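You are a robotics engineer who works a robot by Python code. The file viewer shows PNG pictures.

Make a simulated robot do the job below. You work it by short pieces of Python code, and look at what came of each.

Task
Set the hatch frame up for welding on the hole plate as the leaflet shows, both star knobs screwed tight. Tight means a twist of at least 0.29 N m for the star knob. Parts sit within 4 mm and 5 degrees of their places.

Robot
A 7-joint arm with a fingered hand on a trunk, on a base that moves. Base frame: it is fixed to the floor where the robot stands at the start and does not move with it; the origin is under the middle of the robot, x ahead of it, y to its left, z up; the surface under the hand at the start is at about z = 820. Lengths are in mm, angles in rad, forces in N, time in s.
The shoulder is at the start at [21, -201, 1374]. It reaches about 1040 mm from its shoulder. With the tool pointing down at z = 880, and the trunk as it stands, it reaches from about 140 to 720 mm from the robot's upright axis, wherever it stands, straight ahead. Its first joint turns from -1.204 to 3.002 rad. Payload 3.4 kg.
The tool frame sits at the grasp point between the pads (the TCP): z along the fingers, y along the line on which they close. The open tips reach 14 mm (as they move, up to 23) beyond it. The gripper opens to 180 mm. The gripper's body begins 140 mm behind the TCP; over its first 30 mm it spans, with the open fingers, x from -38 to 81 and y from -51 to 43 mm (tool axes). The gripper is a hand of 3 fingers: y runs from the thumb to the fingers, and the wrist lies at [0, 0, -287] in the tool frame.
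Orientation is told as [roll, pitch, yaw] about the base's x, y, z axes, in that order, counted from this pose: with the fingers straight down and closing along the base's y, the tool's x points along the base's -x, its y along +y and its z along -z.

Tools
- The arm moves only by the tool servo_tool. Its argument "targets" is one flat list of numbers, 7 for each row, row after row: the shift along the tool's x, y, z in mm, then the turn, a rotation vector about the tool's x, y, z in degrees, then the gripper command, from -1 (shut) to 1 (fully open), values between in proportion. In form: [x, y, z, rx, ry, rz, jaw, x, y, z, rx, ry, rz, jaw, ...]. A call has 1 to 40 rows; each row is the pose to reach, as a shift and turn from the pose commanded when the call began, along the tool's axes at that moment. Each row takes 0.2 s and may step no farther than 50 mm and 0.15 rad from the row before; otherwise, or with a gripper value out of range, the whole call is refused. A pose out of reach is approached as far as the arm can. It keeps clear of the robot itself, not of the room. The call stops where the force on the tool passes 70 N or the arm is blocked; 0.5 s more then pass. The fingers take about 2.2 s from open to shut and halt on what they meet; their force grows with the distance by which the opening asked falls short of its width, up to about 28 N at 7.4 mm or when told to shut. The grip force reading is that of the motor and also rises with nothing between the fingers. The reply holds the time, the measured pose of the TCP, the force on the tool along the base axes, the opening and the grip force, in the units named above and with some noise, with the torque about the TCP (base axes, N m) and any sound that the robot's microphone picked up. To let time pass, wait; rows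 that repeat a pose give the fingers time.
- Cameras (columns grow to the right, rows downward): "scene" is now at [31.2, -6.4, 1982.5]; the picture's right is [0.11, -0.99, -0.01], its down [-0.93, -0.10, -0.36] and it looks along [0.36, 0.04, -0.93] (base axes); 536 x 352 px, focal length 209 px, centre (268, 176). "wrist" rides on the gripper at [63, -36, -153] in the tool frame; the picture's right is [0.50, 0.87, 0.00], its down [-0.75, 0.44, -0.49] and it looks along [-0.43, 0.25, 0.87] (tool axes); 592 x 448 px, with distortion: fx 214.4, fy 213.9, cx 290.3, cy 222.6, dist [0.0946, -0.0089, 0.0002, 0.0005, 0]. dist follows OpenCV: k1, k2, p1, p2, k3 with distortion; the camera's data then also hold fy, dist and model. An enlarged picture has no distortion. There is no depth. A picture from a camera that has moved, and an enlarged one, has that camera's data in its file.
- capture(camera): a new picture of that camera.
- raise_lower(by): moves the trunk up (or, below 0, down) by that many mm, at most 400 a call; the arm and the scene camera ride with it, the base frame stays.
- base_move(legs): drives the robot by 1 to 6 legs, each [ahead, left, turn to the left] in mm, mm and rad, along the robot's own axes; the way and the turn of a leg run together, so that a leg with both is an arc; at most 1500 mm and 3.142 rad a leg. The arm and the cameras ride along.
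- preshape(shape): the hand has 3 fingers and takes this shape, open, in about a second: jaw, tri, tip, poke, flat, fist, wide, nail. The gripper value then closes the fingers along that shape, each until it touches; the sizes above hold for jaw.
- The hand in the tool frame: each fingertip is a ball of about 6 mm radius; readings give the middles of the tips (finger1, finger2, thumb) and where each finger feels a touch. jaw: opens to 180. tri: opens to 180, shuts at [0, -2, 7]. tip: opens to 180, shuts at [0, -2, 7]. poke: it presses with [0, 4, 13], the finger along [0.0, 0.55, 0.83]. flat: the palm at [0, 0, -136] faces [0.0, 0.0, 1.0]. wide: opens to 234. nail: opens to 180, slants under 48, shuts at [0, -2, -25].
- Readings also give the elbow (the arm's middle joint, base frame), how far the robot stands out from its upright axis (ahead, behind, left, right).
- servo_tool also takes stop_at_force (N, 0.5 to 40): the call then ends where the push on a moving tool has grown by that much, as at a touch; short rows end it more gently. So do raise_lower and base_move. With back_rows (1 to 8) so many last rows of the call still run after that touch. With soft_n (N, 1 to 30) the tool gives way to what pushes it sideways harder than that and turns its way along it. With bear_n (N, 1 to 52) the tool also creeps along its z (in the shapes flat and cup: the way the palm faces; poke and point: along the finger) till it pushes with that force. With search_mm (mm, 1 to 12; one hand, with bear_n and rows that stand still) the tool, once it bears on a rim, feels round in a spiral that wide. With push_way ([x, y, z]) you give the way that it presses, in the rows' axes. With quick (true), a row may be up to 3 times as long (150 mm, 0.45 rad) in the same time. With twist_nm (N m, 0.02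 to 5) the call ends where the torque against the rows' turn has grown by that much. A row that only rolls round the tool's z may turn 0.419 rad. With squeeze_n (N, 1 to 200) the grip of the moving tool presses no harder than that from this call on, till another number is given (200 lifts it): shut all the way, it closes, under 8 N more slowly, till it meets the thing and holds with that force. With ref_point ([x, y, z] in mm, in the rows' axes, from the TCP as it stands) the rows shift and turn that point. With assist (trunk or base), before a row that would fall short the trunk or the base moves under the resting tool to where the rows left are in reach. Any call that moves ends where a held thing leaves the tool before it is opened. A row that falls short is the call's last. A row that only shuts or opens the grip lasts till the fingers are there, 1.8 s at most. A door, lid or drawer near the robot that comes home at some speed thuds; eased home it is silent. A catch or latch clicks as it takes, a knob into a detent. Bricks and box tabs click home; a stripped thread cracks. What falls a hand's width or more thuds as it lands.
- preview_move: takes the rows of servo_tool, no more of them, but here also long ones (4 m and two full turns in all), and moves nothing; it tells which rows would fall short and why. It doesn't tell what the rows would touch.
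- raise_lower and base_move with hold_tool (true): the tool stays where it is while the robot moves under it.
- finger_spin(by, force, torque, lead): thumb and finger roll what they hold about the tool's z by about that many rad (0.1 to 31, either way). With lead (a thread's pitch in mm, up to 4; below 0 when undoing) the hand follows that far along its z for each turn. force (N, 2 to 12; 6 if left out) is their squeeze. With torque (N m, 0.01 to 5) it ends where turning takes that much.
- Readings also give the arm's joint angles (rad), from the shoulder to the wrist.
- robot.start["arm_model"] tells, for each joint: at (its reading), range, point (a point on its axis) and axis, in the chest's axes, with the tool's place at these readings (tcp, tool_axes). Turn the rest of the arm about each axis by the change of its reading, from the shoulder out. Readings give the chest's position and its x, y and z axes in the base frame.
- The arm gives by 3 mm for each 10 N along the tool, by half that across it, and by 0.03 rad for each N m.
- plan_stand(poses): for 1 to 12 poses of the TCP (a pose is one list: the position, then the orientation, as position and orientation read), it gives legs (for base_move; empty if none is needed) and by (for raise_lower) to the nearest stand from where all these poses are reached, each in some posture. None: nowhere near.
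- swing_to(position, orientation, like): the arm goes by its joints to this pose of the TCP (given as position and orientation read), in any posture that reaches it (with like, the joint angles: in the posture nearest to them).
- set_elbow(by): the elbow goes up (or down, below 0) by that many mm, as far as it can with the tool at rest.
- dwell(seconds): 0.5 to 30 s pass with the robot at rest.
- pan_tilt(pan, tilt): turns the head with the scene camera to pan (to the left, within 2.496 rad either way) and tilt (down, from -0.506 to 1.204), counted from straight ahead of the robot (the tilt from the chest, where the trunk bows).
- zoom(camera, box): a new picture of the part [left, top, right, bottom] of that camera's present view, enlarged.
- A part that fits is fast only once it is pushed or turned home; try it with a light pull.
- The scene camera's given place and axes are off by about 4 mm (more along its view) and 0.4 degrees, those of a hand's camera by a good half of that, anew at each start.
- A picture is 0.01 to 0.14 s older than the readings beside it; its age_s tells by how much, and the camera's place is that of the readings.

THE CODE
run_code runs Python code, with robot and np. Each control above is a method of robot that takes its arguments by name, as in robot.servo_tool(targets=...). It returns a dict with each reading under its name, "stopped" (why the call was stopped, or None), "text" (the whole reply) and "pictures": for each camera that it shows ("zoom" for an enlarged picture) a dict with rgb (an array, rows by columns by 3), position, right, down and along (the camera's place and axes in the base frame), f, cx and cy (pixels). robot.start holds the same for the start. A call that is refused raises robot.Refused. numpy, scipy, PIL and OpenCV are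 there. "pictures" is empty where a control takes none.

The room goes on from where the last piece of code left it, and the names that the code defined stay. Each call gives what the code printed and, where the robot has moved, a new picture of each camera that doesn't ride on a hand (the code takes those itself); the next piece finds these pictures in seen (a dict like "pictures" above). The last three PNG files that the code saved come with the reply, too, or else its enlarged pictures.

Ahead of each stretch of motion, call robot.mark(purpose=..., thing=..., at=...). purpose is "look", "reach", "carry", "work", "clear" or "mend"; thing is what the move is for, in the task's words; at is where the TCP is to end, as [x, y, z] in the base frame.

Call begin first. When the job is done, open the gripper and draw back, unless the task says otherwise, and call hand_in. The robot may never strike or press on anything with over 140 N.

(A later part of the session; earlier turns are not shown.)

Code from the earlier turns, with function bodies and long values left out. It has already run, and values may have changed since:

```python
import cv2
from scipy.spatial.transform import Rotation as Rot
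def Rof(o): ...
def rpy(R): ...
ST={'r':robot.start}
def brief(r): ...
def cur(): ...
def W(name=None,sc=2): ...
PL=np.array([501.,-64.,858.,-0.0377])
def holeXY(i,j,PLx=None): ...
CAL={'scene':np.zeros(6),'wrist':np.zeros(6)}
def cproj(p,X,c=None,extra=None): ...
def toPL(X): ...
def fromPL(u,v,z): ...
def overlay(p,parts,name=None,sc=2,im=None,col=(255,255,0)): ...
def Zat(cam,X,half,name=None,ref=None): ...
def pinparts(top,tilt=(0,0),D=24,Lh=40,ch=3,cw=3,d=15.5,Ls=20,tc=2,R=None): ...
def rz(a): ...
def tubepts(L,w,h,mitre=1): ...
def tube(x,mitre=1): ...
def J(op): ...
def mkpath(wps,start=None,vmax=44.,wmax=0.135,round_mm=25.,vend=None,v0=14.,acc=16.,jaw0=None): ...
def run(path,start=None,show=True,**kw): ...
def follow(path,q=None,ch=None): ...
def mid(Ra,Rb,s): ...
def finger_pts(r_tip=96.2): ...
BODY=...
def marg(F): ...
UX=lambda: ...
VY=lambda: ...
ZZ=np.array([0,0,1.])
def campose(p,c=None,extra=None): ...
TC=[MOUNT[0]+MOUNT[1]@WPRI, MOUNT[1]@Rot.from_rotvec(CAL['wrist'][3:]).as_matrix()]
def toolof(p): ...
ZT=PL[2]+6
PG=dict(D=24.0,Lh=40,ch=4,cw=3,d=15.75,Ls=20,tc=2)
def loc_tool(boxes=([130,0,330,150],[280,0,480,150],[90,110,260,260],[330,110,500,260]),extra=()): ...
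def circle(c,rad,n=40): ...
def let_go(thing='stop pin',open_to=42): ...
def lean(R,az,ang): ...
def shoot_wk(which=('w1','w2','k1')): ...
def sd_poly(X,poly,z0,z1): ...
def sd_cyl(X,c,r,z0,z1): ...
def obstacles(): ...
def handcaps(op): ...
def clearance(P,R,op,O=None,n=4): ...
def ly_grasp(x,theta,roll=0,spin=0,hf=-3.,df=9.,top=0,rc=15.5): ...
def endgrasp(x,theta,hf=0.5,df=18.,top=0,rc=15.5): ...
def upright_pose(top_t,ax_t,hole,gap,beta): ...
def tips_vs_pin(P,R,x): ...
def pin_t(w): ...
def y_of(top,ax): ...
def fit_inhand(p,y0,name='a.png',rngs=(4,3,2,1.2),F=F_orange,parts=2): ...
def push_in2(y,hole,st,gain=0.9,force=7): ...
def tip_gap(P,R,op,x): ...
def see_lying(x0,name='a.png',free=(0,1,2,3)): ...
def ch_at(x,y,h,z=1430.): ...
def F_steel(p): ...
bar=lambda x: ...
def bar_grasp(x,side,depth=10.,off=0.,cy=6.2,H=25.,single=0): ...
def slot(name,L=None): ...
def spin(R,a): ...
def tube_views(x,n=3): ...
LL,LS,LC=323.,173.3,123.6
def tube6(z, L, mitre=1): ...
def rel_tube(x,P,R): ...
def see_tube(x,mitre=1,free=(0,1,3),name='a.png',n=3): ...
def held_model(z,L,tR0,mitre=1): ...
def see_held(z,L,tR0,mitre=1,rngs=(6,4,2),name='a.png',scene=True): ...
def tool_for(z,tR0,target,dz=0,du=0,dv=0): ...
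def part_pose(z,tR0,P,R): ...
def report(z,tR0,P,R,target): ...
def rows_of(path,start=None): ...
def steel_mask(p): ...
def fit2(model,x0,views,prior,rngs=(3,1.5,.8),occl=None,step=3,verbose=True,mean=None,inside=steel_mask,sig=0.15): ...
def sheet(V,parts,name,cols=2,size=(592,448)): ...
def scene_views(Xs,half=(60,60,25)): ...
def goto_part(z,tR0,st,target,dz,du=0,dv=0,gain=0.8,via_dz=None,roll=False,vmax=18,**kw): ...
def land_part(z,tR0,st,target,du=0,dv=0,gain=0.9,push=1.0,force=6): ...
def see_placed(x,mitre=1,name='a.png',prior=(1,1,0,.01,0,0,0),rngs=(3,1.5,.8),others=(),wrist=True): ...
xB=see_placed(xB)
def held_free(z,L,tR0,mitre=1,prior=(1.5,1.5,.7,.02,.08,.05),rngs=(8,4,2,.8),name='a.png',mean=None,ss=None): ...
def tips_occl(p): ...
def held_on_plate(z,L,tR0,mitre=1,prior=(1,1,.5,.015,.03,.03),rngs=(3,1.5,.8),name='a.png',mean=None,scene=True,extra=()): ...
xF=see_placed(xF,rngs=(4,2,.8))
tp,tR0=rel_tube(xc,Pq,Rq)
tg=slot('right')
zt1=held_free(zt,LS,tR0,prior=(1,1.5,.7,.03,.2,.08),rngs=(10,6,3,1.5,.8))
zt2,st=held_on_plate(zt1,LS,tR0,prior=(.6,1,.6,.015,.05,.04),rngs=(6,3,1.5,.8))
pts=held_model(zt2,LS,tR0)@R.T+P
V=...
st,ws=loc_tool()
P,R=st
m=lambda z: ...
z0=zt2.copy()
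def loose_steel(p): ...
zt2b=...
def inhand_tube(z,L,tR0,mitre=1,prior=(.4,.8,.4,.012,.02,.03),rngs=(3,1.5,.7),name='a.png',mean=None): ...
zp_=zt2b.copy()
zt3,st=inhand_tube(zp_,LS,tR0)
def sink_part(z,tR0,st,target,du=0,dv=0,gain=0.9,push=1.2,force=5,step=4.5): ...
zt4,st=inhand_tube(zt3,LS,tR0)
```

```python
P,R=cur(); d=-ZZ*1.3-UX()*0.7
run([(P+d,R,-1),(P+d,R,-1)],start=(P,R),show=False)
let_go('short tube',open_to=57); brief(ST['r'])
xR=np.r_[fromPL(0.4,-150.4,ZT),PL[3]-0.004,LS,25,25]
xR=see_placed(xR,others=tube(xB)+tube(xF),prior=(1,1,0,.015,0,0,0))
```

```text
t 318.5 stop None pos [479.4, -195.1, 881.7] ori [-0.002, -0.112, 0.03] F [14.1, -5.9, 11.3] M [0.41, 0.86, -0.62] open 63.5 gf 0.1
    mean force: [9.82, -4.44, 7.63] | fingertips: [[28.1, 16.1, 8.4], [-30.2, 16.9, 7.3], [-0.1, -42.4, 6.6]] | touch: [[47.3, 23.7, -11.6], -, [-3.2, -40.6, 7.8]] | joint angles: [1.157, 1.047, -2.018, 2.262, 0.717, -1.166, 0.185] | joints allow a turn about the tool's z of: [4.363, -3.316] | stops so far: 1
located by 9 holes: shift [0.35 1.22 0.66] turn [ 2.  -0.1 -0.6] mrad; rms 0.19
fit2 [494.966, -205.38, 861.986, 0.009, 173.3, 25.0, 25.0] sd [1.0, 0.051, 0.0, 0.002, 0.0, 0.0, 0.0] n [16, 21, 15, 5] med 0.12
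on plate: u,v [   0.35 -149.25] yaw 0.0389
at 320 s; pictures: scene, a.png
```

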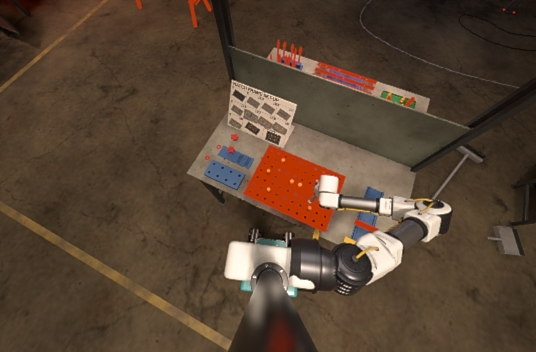

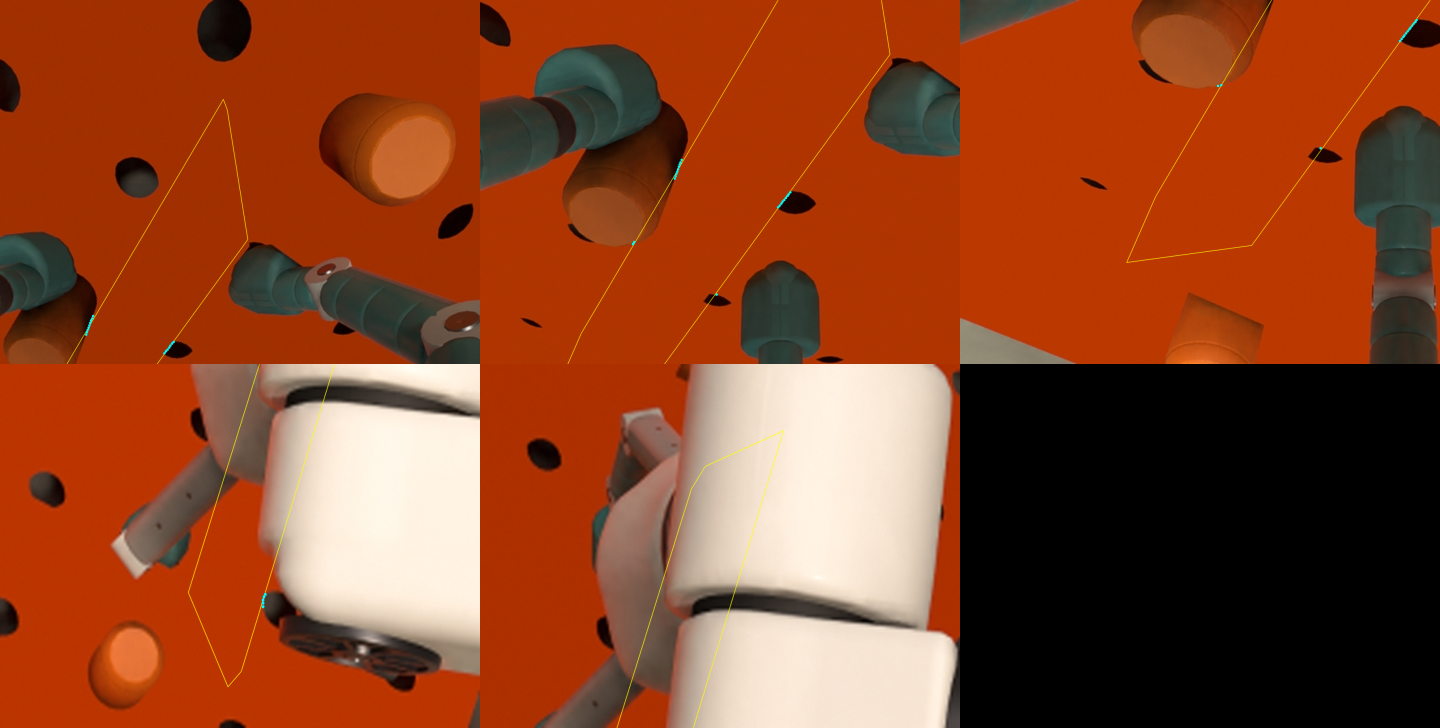

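```python
P,R=cur(); robot.mark(purpose='clear',thing='short tube',at=[float(v) for v in P+[0,0,70]])
run([(P+ZZ*h,R,J(57)) for h in (4,9,16,26,42,62,75)],start=(P,R))
w=W('w.png')
xR=see_placed(np.r_[fromPL(0.4,-150.4,ZT),PL[3],LS,25,25],others=tube(xB)+tube(xF)+[pinparts(holeXY(4,9)+[0,0,46],**PG)[0]],prior=(1,1,0,.015,0,0,0))
xF2=see_placed(xF,name='b.png',others=[pinparts(holeXY(*h)+[0,0,46],**PG)[0] for h in ((6,3),(6,8))])
```

```text
t 322.1 stop None pos [472.9, -190.0, 951.5] ori [-0.012, -0.121, 0.054] F [0.1, -0.2, 0.1] M [0.0, -0.02, 0.01] open 57.9 gf 0.0
    fingertips: [[31.5, 18.2, 7.0], [-30.3, 17.4, 8.0], [0.0, -36.2, 6.9]] | joint angles: [1.248, 1.11, -1.96, 2.416, 0.817, -1.292, 0.154] | joints allow a turn about the tool's z of: [2.967, -3.316] | stops so far: 1
located by 19 holes: shift [ 0.46  0.2  -0.25] turn [ 1.2  0.4 -0.9] mrad; rms 0.07
fit2 [494.999, -205.71, 861.986, -0.026, 173.3, 25.0, 25.0] sd [1.0, 0.058, 0.0, 0.001, 0.0, 0.0, 0.0] n [14, 22, 14] med 0.05
on plate: u,v [   0.4  -149.58] yaw 0.0046
located by 19 holes: shift [ 0.46  0.19 -0.25] turn [ 1.2  0.4 -0.9] mrad; rms 0.07
fit2 [423.52, -54.246, 861.986, -1.586, 323.0, 25.0, 25.0] sd [0.089, 0.998, 0.0, 0.001, 0.0, 0.0, 0.0] n [4, 2, 13, 12, 8] med 0.09
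on plate: u,v [-75.62  -0.34] yaw -1.5555
at 322 s; pictures: scene, w.png, a.png, b.png
```

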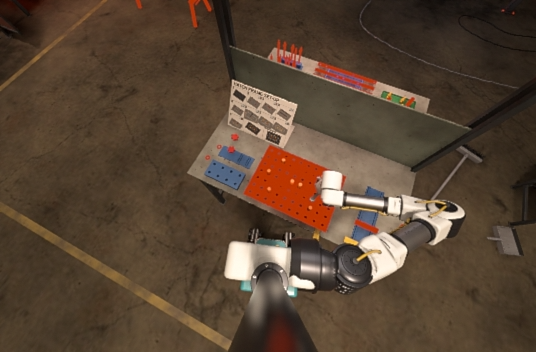

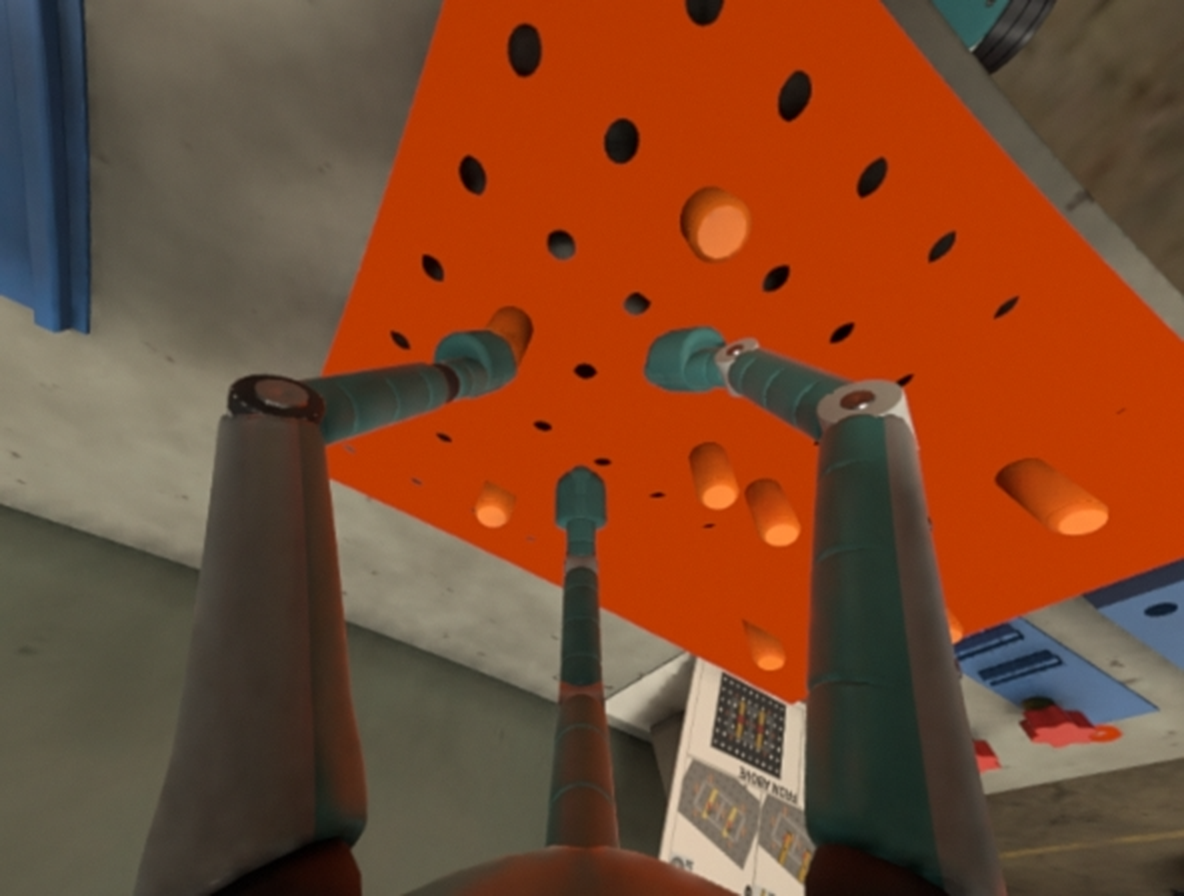

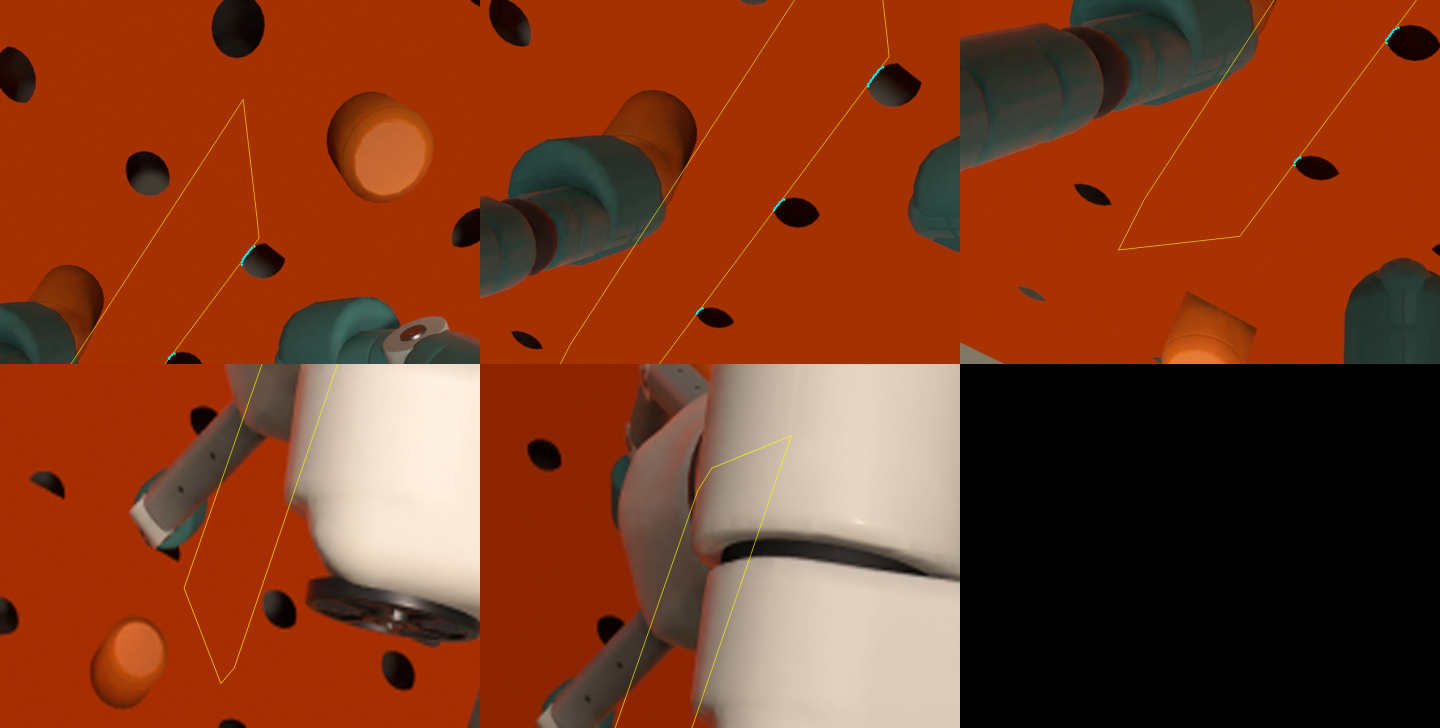

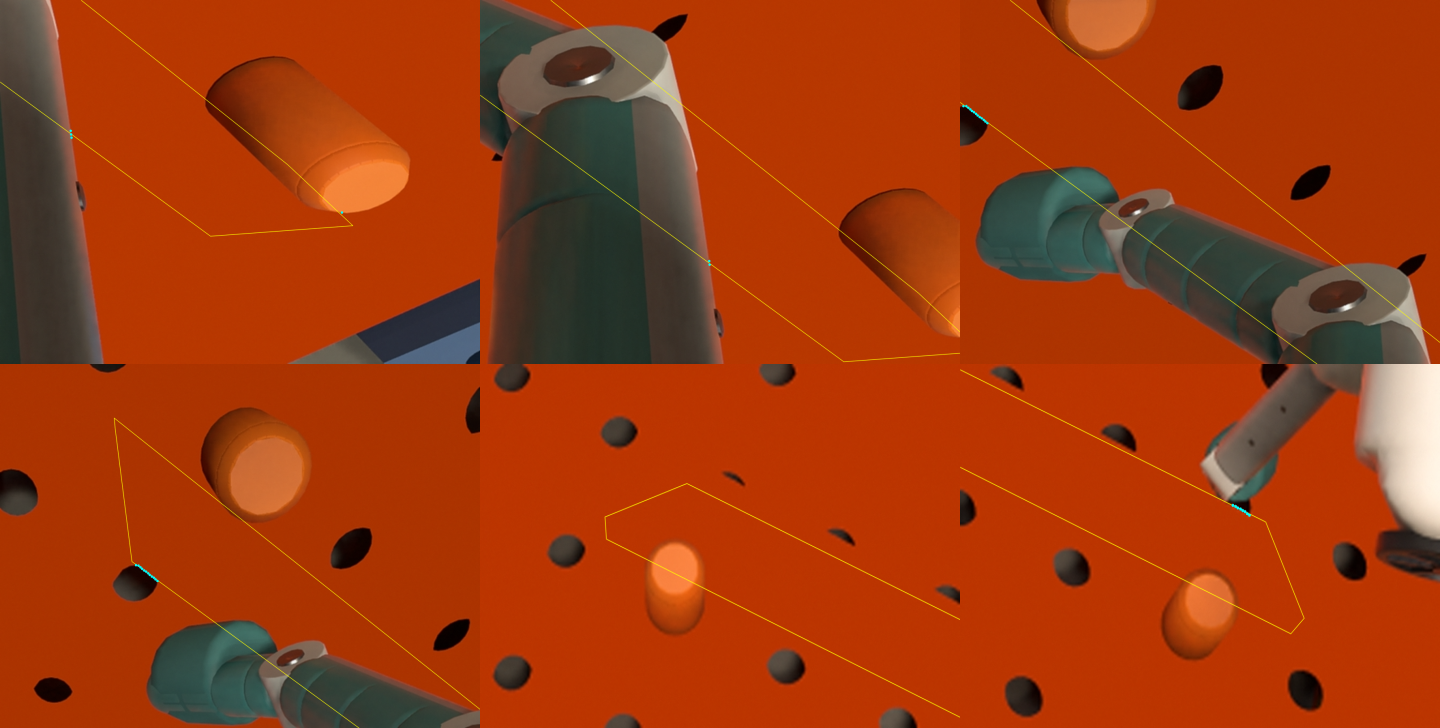

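```python
x0=xF.copy(); x0[3]-=0.026; x0[:3]+=UX()*3.3
pins_oc=lambda hs:[pinparts(holeXY(*h)+[0,0,46],**PG)[0] for h in hs]
xF2=see_placed(x0,name='b.png',others=pins_oc(((6,3),(6,8))),prior=(3,2,0,.02,0,0,0),rngs=(3,1.5,.8))
q=Zat('wrist',fromPL(-56,-130,880),[22,22,12]); st,ws=loc_tool(); q['ex']=ws[0]['ex']
overlay(q,tube(xF2)+tube(xR),'a.png')
q=scene_views([fromPL(0,0,880)],half=(170,230,20))[0]; overlay(q,tube(xF2)+tube(xR)+tube(xB),'c.png');
```

```text
located by 19 holes: shift [ 0.46  0.2  -0.25] turn [ 1.2  0.4 -0.9] mrad; rms 0.07
fit2 [428.11, -54.491, 861.986, -1.621, 323.0, 25.0, 25.0] sd [0.108, 1.999, 0.0, 0.0, 0.0, 0.0, 0.0] n [1, 2, 13, 12, 33, 37] med 0.06
on plate: u,v [-71.03  -0.45] yaw -1.5911
located by 19 holes: shift [ 0.46  0.19 -0.25] turn [ 1.2  0.4 -0.9] mrad; rms 0.07
at 322 s; pictures: b.png, a.png, c.png
```

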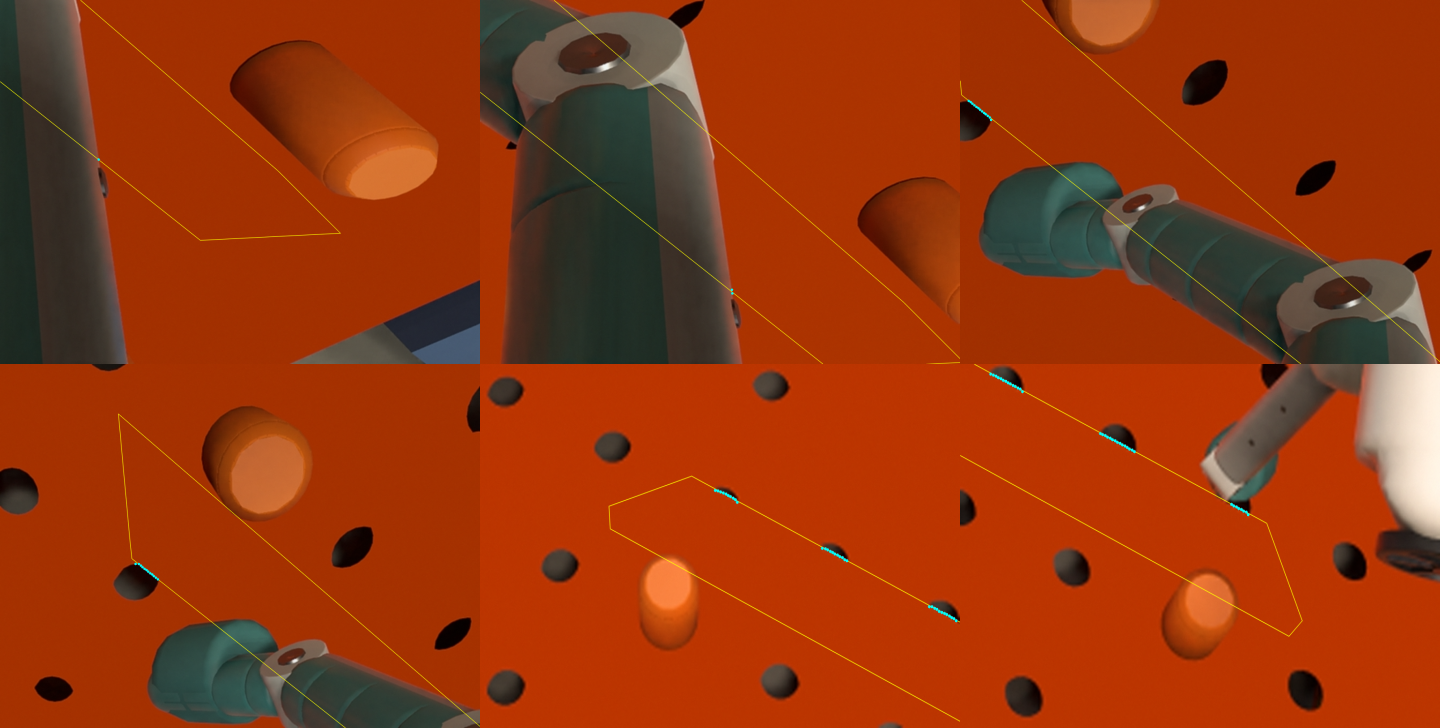

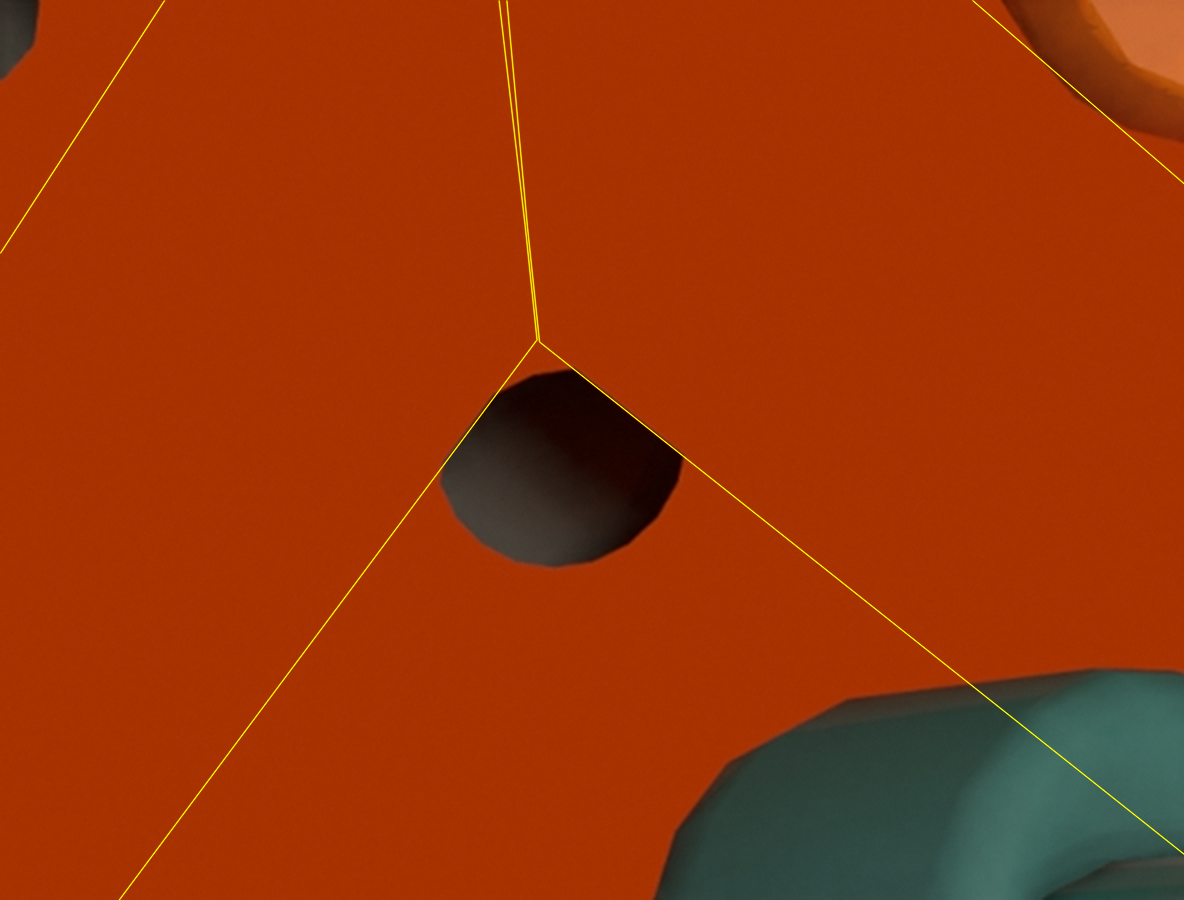

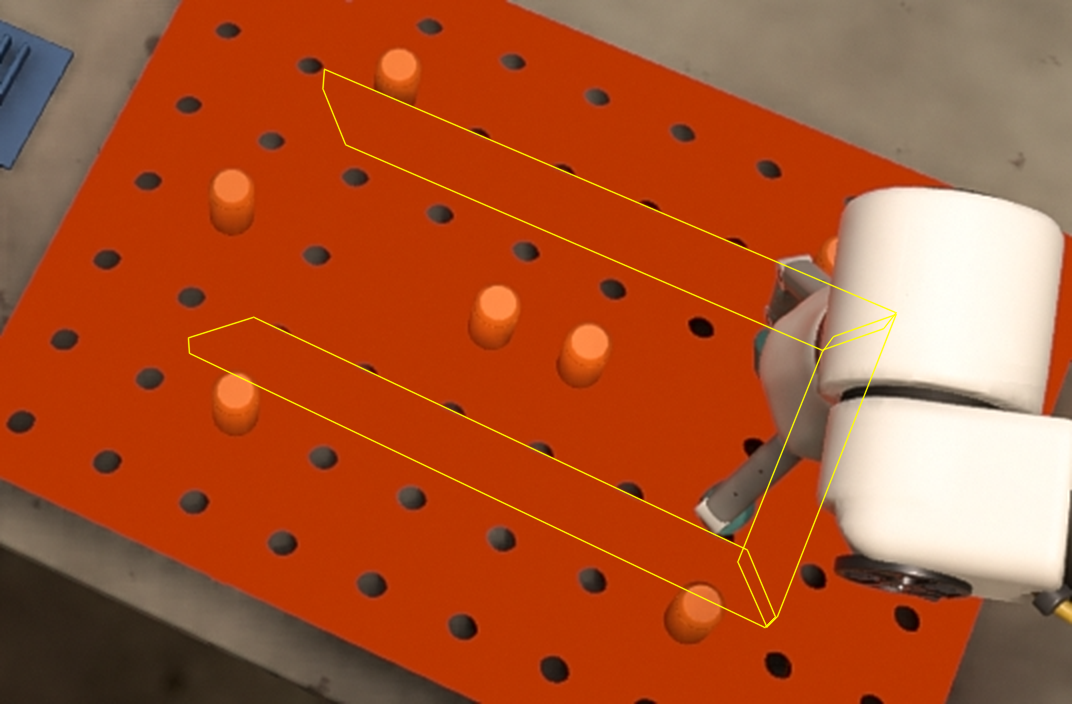

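```python
def handcaps(op,rs=None):
    Xs=[];rd=[]
    for k in range(3):
        r=op/2+6.2 if rs is None else rs[k]; f=finger_pts(r)[k]
        X=np.concatenate([np.linspace(f[i],f[i+1],3) for i in range(8)]); Xs.append(X); rd.append(np.full(len(X),10.))
        kn=f[8]; tip=f[-1]; e=np.r_[tip[:2]/np.linalg.norm(tip[:2]),0]; j=tip+e*11.5+[0,0,-20]
        Xs+=[np.linspace(kn,j,12),np.linspace(j,tip,10)]; rd+=[np.linspace(10,8.2,12),np.linspace(8.2,6.2,10)]
    return np.concatenate(Xs+[BODY]),np.concatenate(rd+[np.zeros(len(BODY))])
PARTS={'back':(xB,1),'front':(xF2,1),'right':(xR,1)}
_obst0=obstacles
def obstacles():
    O=_obst0()
    for k,(x,m) in PARTS.items():
        pts=tubepts(x[4],x[5],x[6],m)@rz(x[3]).T+x[:3]; O[k]=lambda X,pts=pts:sd_poly(X,pts[::2],pts[0,2],pts[1,2])
    return O
print('check on the bump:',clearance(np.array([471,-193.3,877.3]),Rof([-0.012,-0.119,0.055]),57,n=4))
def vcam(P,R):
    Rc=R@TC[1]; o=P+R@TC[0]; p={k:w[k] for k in ('f','fy','cx','cy','dist')}; p.update(cam='virt',position=o,right=Rc[:,0],down=Rc[:,1],along=Rc[:,2]); return p
CAL['virt']=np.zeros(6)
def visible(P,R,op,X):
    p=vcam(P,R); Xh,rad=handcaps(op); Xh=Xh[:-len(BODY)]@R.T+P; rad=rad[:-len(BODY)]; d=X-p['position']; d/=np.linalg.norm(d); Y=Xh-p['position']
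    return cproj(p,X).round(0),round(float((np.linalg.norm(Y-np.outer(Y@d,d),axis=1)-rad).min()),1)
for single,side,nm in ((2,+1,'f2 inside'),(1,-1,'f1 outside'),(0,-1,'thumb outside')):
  for off in (0,):
    Pg,Rg=bar_grasp(xF2,side,depth=10,cy=9,single=single,off=off); print(nm,Pg.round(0),rpy(Rg).round(2),clearance(Pg,Rg,58,n=3))
    for dz in (0,15,30,45):
        P=Pg+ZZ*dz; o=toPL(P+Rg@TC[0]); tp=toPL(tube(xF2)[0][[1,7]]); pr=tp+(tp-o)*25/(o[2]-887)
        print('   ',dz,'cam',o.round(0),'edge u+v',pr[:,:2].sum(1).round(1),pr[:,:2].round(0).tolist(),visible(P,Rg,58,fromPL(-53,170,862)))
```

```text
check on the bump: {'front': -11.8, 'plate': -1.6, 'pin49': 1.9, 'right': 4.1}
f2 inside [419. -54. 884.] [ 0.    0.   -0.57] {'front': 7.5, 'plate': 8.8, 'pin46': 17.3}
    0 cam [-155.    1. 1038.] edge u+v [119.8 118.6] [[-68.0, 188.0], [-39.0, 158.0]] (array([484., 221.]), 8.0)
    15 cam [-155.    1. 1053.] edge u+v [116.3 115.1] [[-69.0, 185.0], [-41.0, 156.0]] (array([471., 214.]), 5.6)
    30 cam [-155.    1. 1068.] edge u+v [113.4 112.2] [[-70.0, 183.0], [-42.0, 154.0]] (array([460., 207.]), 3.2)
    45 cam [-155.    1. 1083.] edge u+v [110.9 109.8] [[-71.0, 182.0], [-43.0, 153.0]] (array([450., 201.]), 0.8)
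f1 outside [437. -55. 884.] [0.   0.   0.47] {'front': 7.5, 'plate': 8.8, 'pin45': 19.7}
    0 cam [-101.  -65. 1038.] edge u+v [121.7 120.5] [[-77.0, 199.0], [-48.0, 169.0]] (array([358., 313.]), 6.9)
    15 cam [-101.  -65. 1053.] edge u+v [118.1 116.9] [[-77.0, 195.0], [-49.0, 166.0]] (array([354., 303.]), 8.2)
    30 cam [-101.  -65. 1068.] edge u+v [115.  113.8] [[-77.0, 192.0], [-50.0, 163.0]] (array([351., 294.]), 9.7)
    45 cam [-101.  -65. 1083.] edge u+v [112.4 111.3] [[-78.0, 190.0], [-50.0, 161.0]] (array([348., 285.]), 10.9)
thumb outside [437. -55. 884.] [ 0.    0.   -1.62] {'front': 7.5, 'plate': 8.8, 'pin45': 19.7}
    0 cam [ -98.   65. 1038.] edge u+v [99.9 98.7] [[-77.0, 177.0], [-49.0, 147.0]] (array([480., -86.]), 54.2)
    15 cam [ -98.   65. 1053.] edge u+v [98.2 97. ] [[-78.0, 176.0], [-49.0, 146.0]] (array([458., -65.]), 54.8)
    30 cam [ -98.   65. 1068.] edge u+v [96.8 95.6] [[-78.0, 175.0], [-50.0, 146.0]] (array([442., -49.]), 55.2)
    45 cam [ -98.   65. 1083.] edge u+v [95.6 94.4] [[-78.0, 174.0], [-50.0, 145.0]] (array([428., -35.]), 55.6)
at 322 s; pictures: none, as the robot has not moved
```

```python
Pg,Rg=bar_grasp(xF2,-1,depth=10,cy=6.5,single=1)
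robot.mark(purpose='mend',thing='long tube that was nudged off its pins',at=[float(v) for v in Pg])
path=mkpath([(Pg+[4,-25,62],Rg,J(58)),(Pg+[0,0,40],Rg,J(58)),(Pg+[0,0,20],Rg,J(58))],round_mm=24,v0=10,vend=4)
print([min(clearance(P,R,58).values()) for P,R,j in path]); F=follow(path); print(marg(F).round(2))
run(path+[path[-1]])
xF3=see_placed(xF2,name='b.png',others=pins_oc(((6,3),(6,8))),prior=(2,.01,0,.02,0,0,0),rngs=(2,1,.7))
q=Zat('wrist',fromPL(-53,170,862),[22,22,12]); st,ws=loc_tool(); q['ex']=ws[0]['ex']
X=holeXY(5,2); overlay(q,tube(xF3)+[circle(np.r_[X[:2],ZT],8.05),circle(np.r_[X[:2],ZT-12],8.05)],'a.png');
```

```text
[32.6, 25.0, 35.4, 35.6, 38.6, 26.7, 14.6, 9.1]
[1.75 1.13 0.65 0.11 1.86 0.64 2.84]
t 324.2 stop None pos [429.9, -55.5, 903.2] ori [0.0, 0.002, 0.472] F [-0.4, -0.7, 0.5] M [-0.03, 0.0, -0.01] open 57.2 gf 0.1
    fingertips: [[29.6, 17.7, 7.4], [-30.3, 18.0, 7.3], [-0.1, -35.1, 6.3]] | joint angles: [1.241, 0.695, -1.983, 2.215, 0.967, -1.265, -0.066] | joints allow a turn about the tool's z of: [3.84, -3.142] | stops so far: 1
located by 6 holes: shift [ 1.64 -0.35  0.86] turn [ 0.6  1.3 -1.3] mrad; rms 0.09
fit2 [428.256, -54.491, 861.986, -1.623, 323.0, 25.0, 25.0] sd [0.028, 0.01, 0.0, 0.0, 0.0, 0.0, 0.0] n [4, 17, 49, 45, 26, 15] med 0.04
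on plate: u,v [-70.88  -0.45] yaw -1.5925
located by 6 holes: shift [ 1.65 -0.36  0.86] turn [ 0.6  1.3 -1.3] mrad; rms 0.09
at 324 s; pictures: scene, b.png, a.png
```

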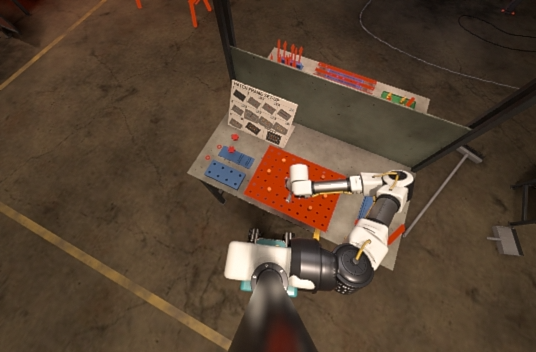

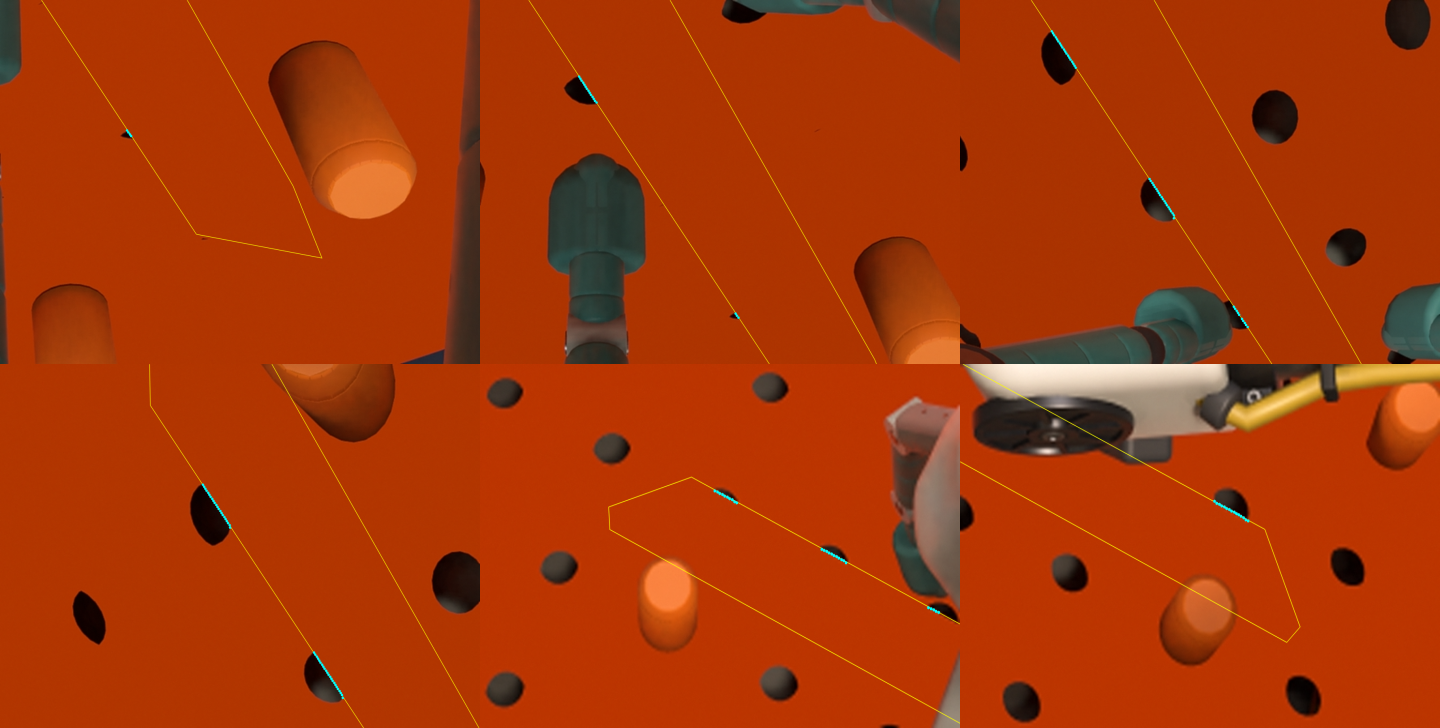

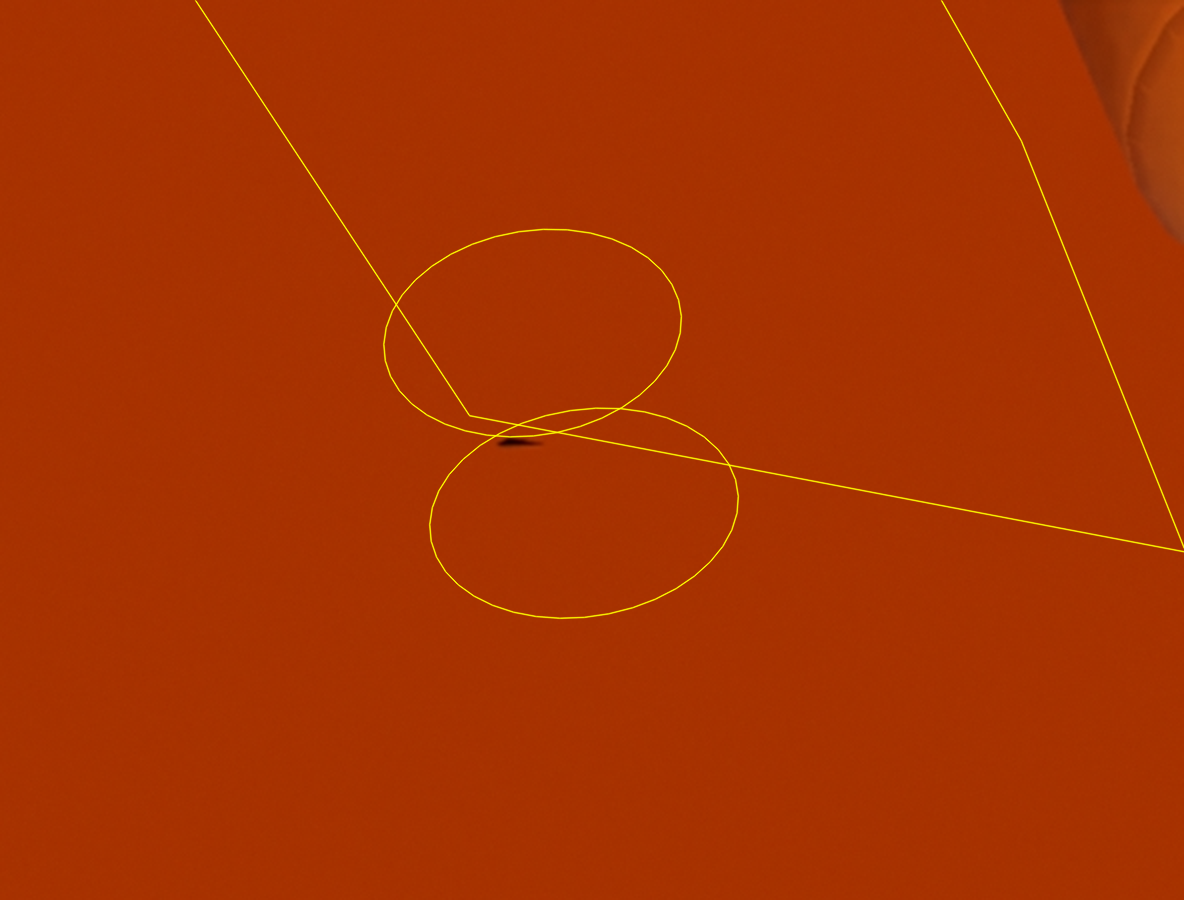

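```python
P,R=st; print(toPL(P))
u0=toPL(P)[0]; Pd=P+UX()*(-65.0-u0); Pd[2]=882.5
path=[(P+(Pd-P)*[1,1,.25],R,J(58)),(P+(Pd-P)*[1,1,.6],R,J(58)),(Pd+ZZ*2-UX()*.5,R,J(58))]+[(Pd-UX()*s,R,J(58)) for s in (3,6,8.5,10.5,12,13.5)]
r=run(path,start=st,stop_at_force=7)
xF4=xF.copy(); xF4[:3]+=VY()*0.9
xF4=see_placed(xF4,name='b.png',others=pins_oc(((6,3),(6,8))),prior=(2,.01,0,.02,0,0,0),rngs=(3,1.5,.7))
q=Zat('wrist',fromPL(-53,170,862),[22,22,12]); st,ws=loc_tool(); q['ex']=ws[0]['ex']
overlay(q,tube(xF4)+[circle(np.r_[X[:2],ZT],8.05),circle(np.r_[X[:2],ZT-12],8.05)],'a.png');
```

```text
[-68.15  -1.31 904.31]
t 326.5 stop None pos [422.8, -56.1, 881.8] ori [-0.001, -0.003, 0.474] F [4.3, 0.4, -0.1] M [-0.01, -0.03, 0.06] open 57.8 gf 0.1
    fingertips: [[29.6, 17.7, 7.4], [-31.4, 18.0, 8.0], [0.8, -35.6, 8.5]] | touch: [-, [-26.0, 19.4, 7.1], [4.2, -34.2, 7.9]] | joint angles: [1.196, 0.682, -2.0, 2.19, 0.911, -1.25, -0.052] | joints allow a turn about the tool's z of: [4.363, -3.142] | stops so far: 1
located by 5 holes: shift [-0.24  0.15  0.69] turn [ 0.8  0.4 -0.7] mrad; rms 0.11
fit2 [423.616, -53.459, 861.986, -1.602, 323.0, 25.0, 25.0] sd [0.036, 0.01, 0.0, 0.0, 0.0, 0.0, 0.0] n [3, 13, 38, 42, 25, 12] med 0.05
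on plate: u,v [-75.55   0.45] yaw -1.5714
located by 5 holes: shift [-0.24  0.15  0.69] turn [ 0.8  0.4 -0.7] mrad; rms 0.11
at 327 s; pictures: scene, b.png, a.png
```

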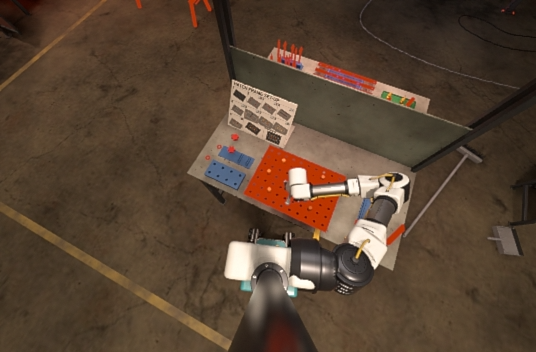

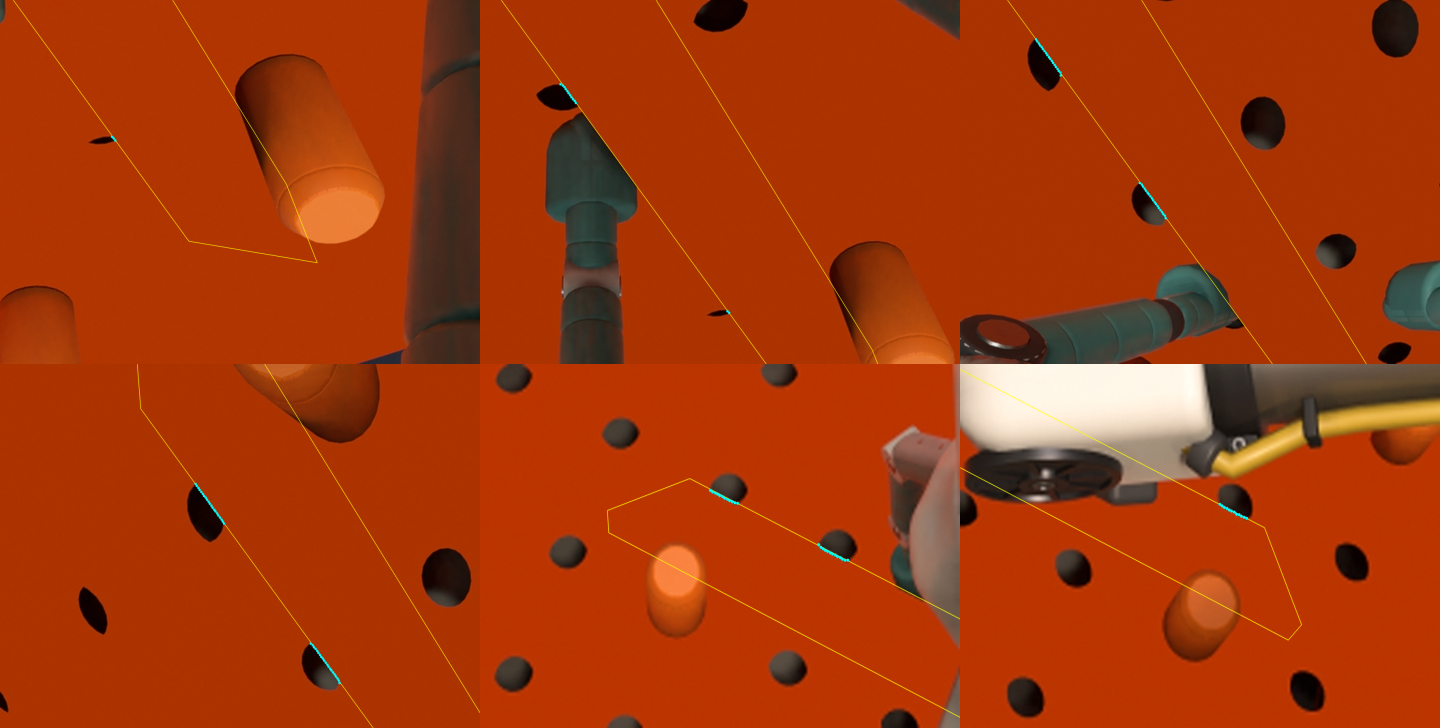

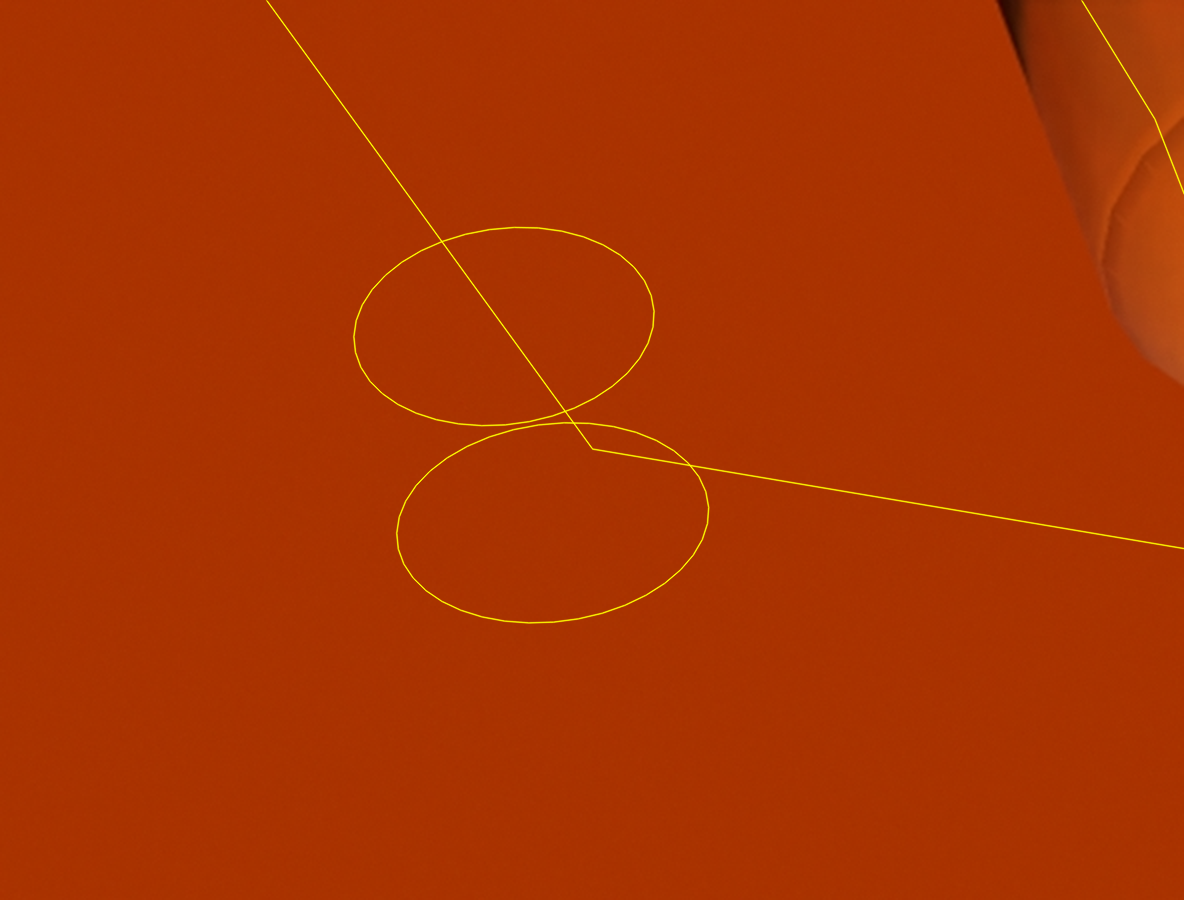

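```python
xF=xF4.copy(); PARTS['front']=(xF,1)
xS2=np.array([451.3,-662.2,820,2.659,LS,25,25])
Pg,Rg=bar_grasp(xS2,-1,depth=10,off=20.5,cy=9,single=1); print(Pg,rpy(Rg))
robot.mark(purpose='reach',thing='short tube',at=[float(v) for v in Pg])
P0,Rr=cur()
path=[(P0+UX()*4+ZZ*2,Rr,J(58))]+mkpath([(P0+UX()*7+[0,0,60],Rr,None),(np.array([500,-300,945]),mid(Rr,Rg,.5),None),(Pg+[15,40,90],mid(Rr,Rg,.97),J(60)),(Pg+[0,0,42],Rg,J(60))],start=(P0+UX()*4+ZZ*2,Rr),round_mm=36,v0=10,vend=5)
F=follow(path); print(len(path),marg(F).round(2),F[:,7].max().round(2),[min(clearance(P,R,57).values()) for P,R,j in path])
t=robot.preview_move(targets=rows_of(path))['text'].split('\n')[0]; assert 'short' not in t,t
run(path); V,xa=see_tube(xS2,free=(0,1,2,3)); w=W('w.png')
xF5=see_placed(xF,name=None,wrist=False,others=pins_oc(((6,3),(6,8)))); xB5=see_placed(xB,name=None,wrist=False)
q=scene_views([fromPL(0,0,880)],half=(170,230,20))[0]; overlay(q,tube(xF)+tube(xR)+tube(xB),'c.png');
```

```text
[ 428.96 -660.66  842.  ] [ 0.    0.   -1.53]
22 [1.77 0.73 0.6  0.17 1.37 0.65 2.6 ] 0.0 [1.4, 4.7, 30.6, 42.0, 31.2, 17.9, 25.1, 32.0, 30.5, 32.0, 42.4, 68.0, 77.7, 103.1, 104.9, 103.2, 101.5, 99.4, 89.2, 71.2, 57.7, 50.8]
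t 331.4 stop None pos [428.0, -660.6, 885.8] ori [0.001, 0.002, -1.529] F [-0.1, -0.9, 0.0] M [0.01, 0.01, -0.02] open 58.8 gf 0.1
    fingertips: [[30.8, 17.9, 7.7], [-31.4, 18.0, 8.0], [0.0, -35.8, 6.8]] | joint angles: [1.192, 1.838, -2.04, 1.868, 1.381, -0.745, 0.351] | joints allow a turn about the tool's z of: [2.618, -3.316] | stops so far: 1
fit [451.165, -663.916, 820.474, 2.659, 173.3, 25.0, 25.0] n [154, 181, 132] med 0.02
tips along, across, up [[23.2, -26.4, 57.9], [-8.0, 27.3, 57.5], [54.2, 27.1, 58.8]]
fit2 [423.326, -53.451, 861.986, -1.601, 323.0, 25.0, 25.0] sd [0.051, 1.0, 0.0, 0.0, 0.0, 0.0, 0.0] n [36, 40] med 0.05
on plate: u,v [-75.84   0.45] yaw -1.5709
fit2 [574.506, -58.06, 861.986, 1.543, 323.0, 25.0, 25.0] sd [0.053, 0.98, 0.0, 0.0, 0.0, 0.0, 0.0] n [46, 46] med 0.11
on plate: u,v [75.41  0.41] yaw 1.5729
at 331 s; pictures: scene, a.png, w.png, c.png
```

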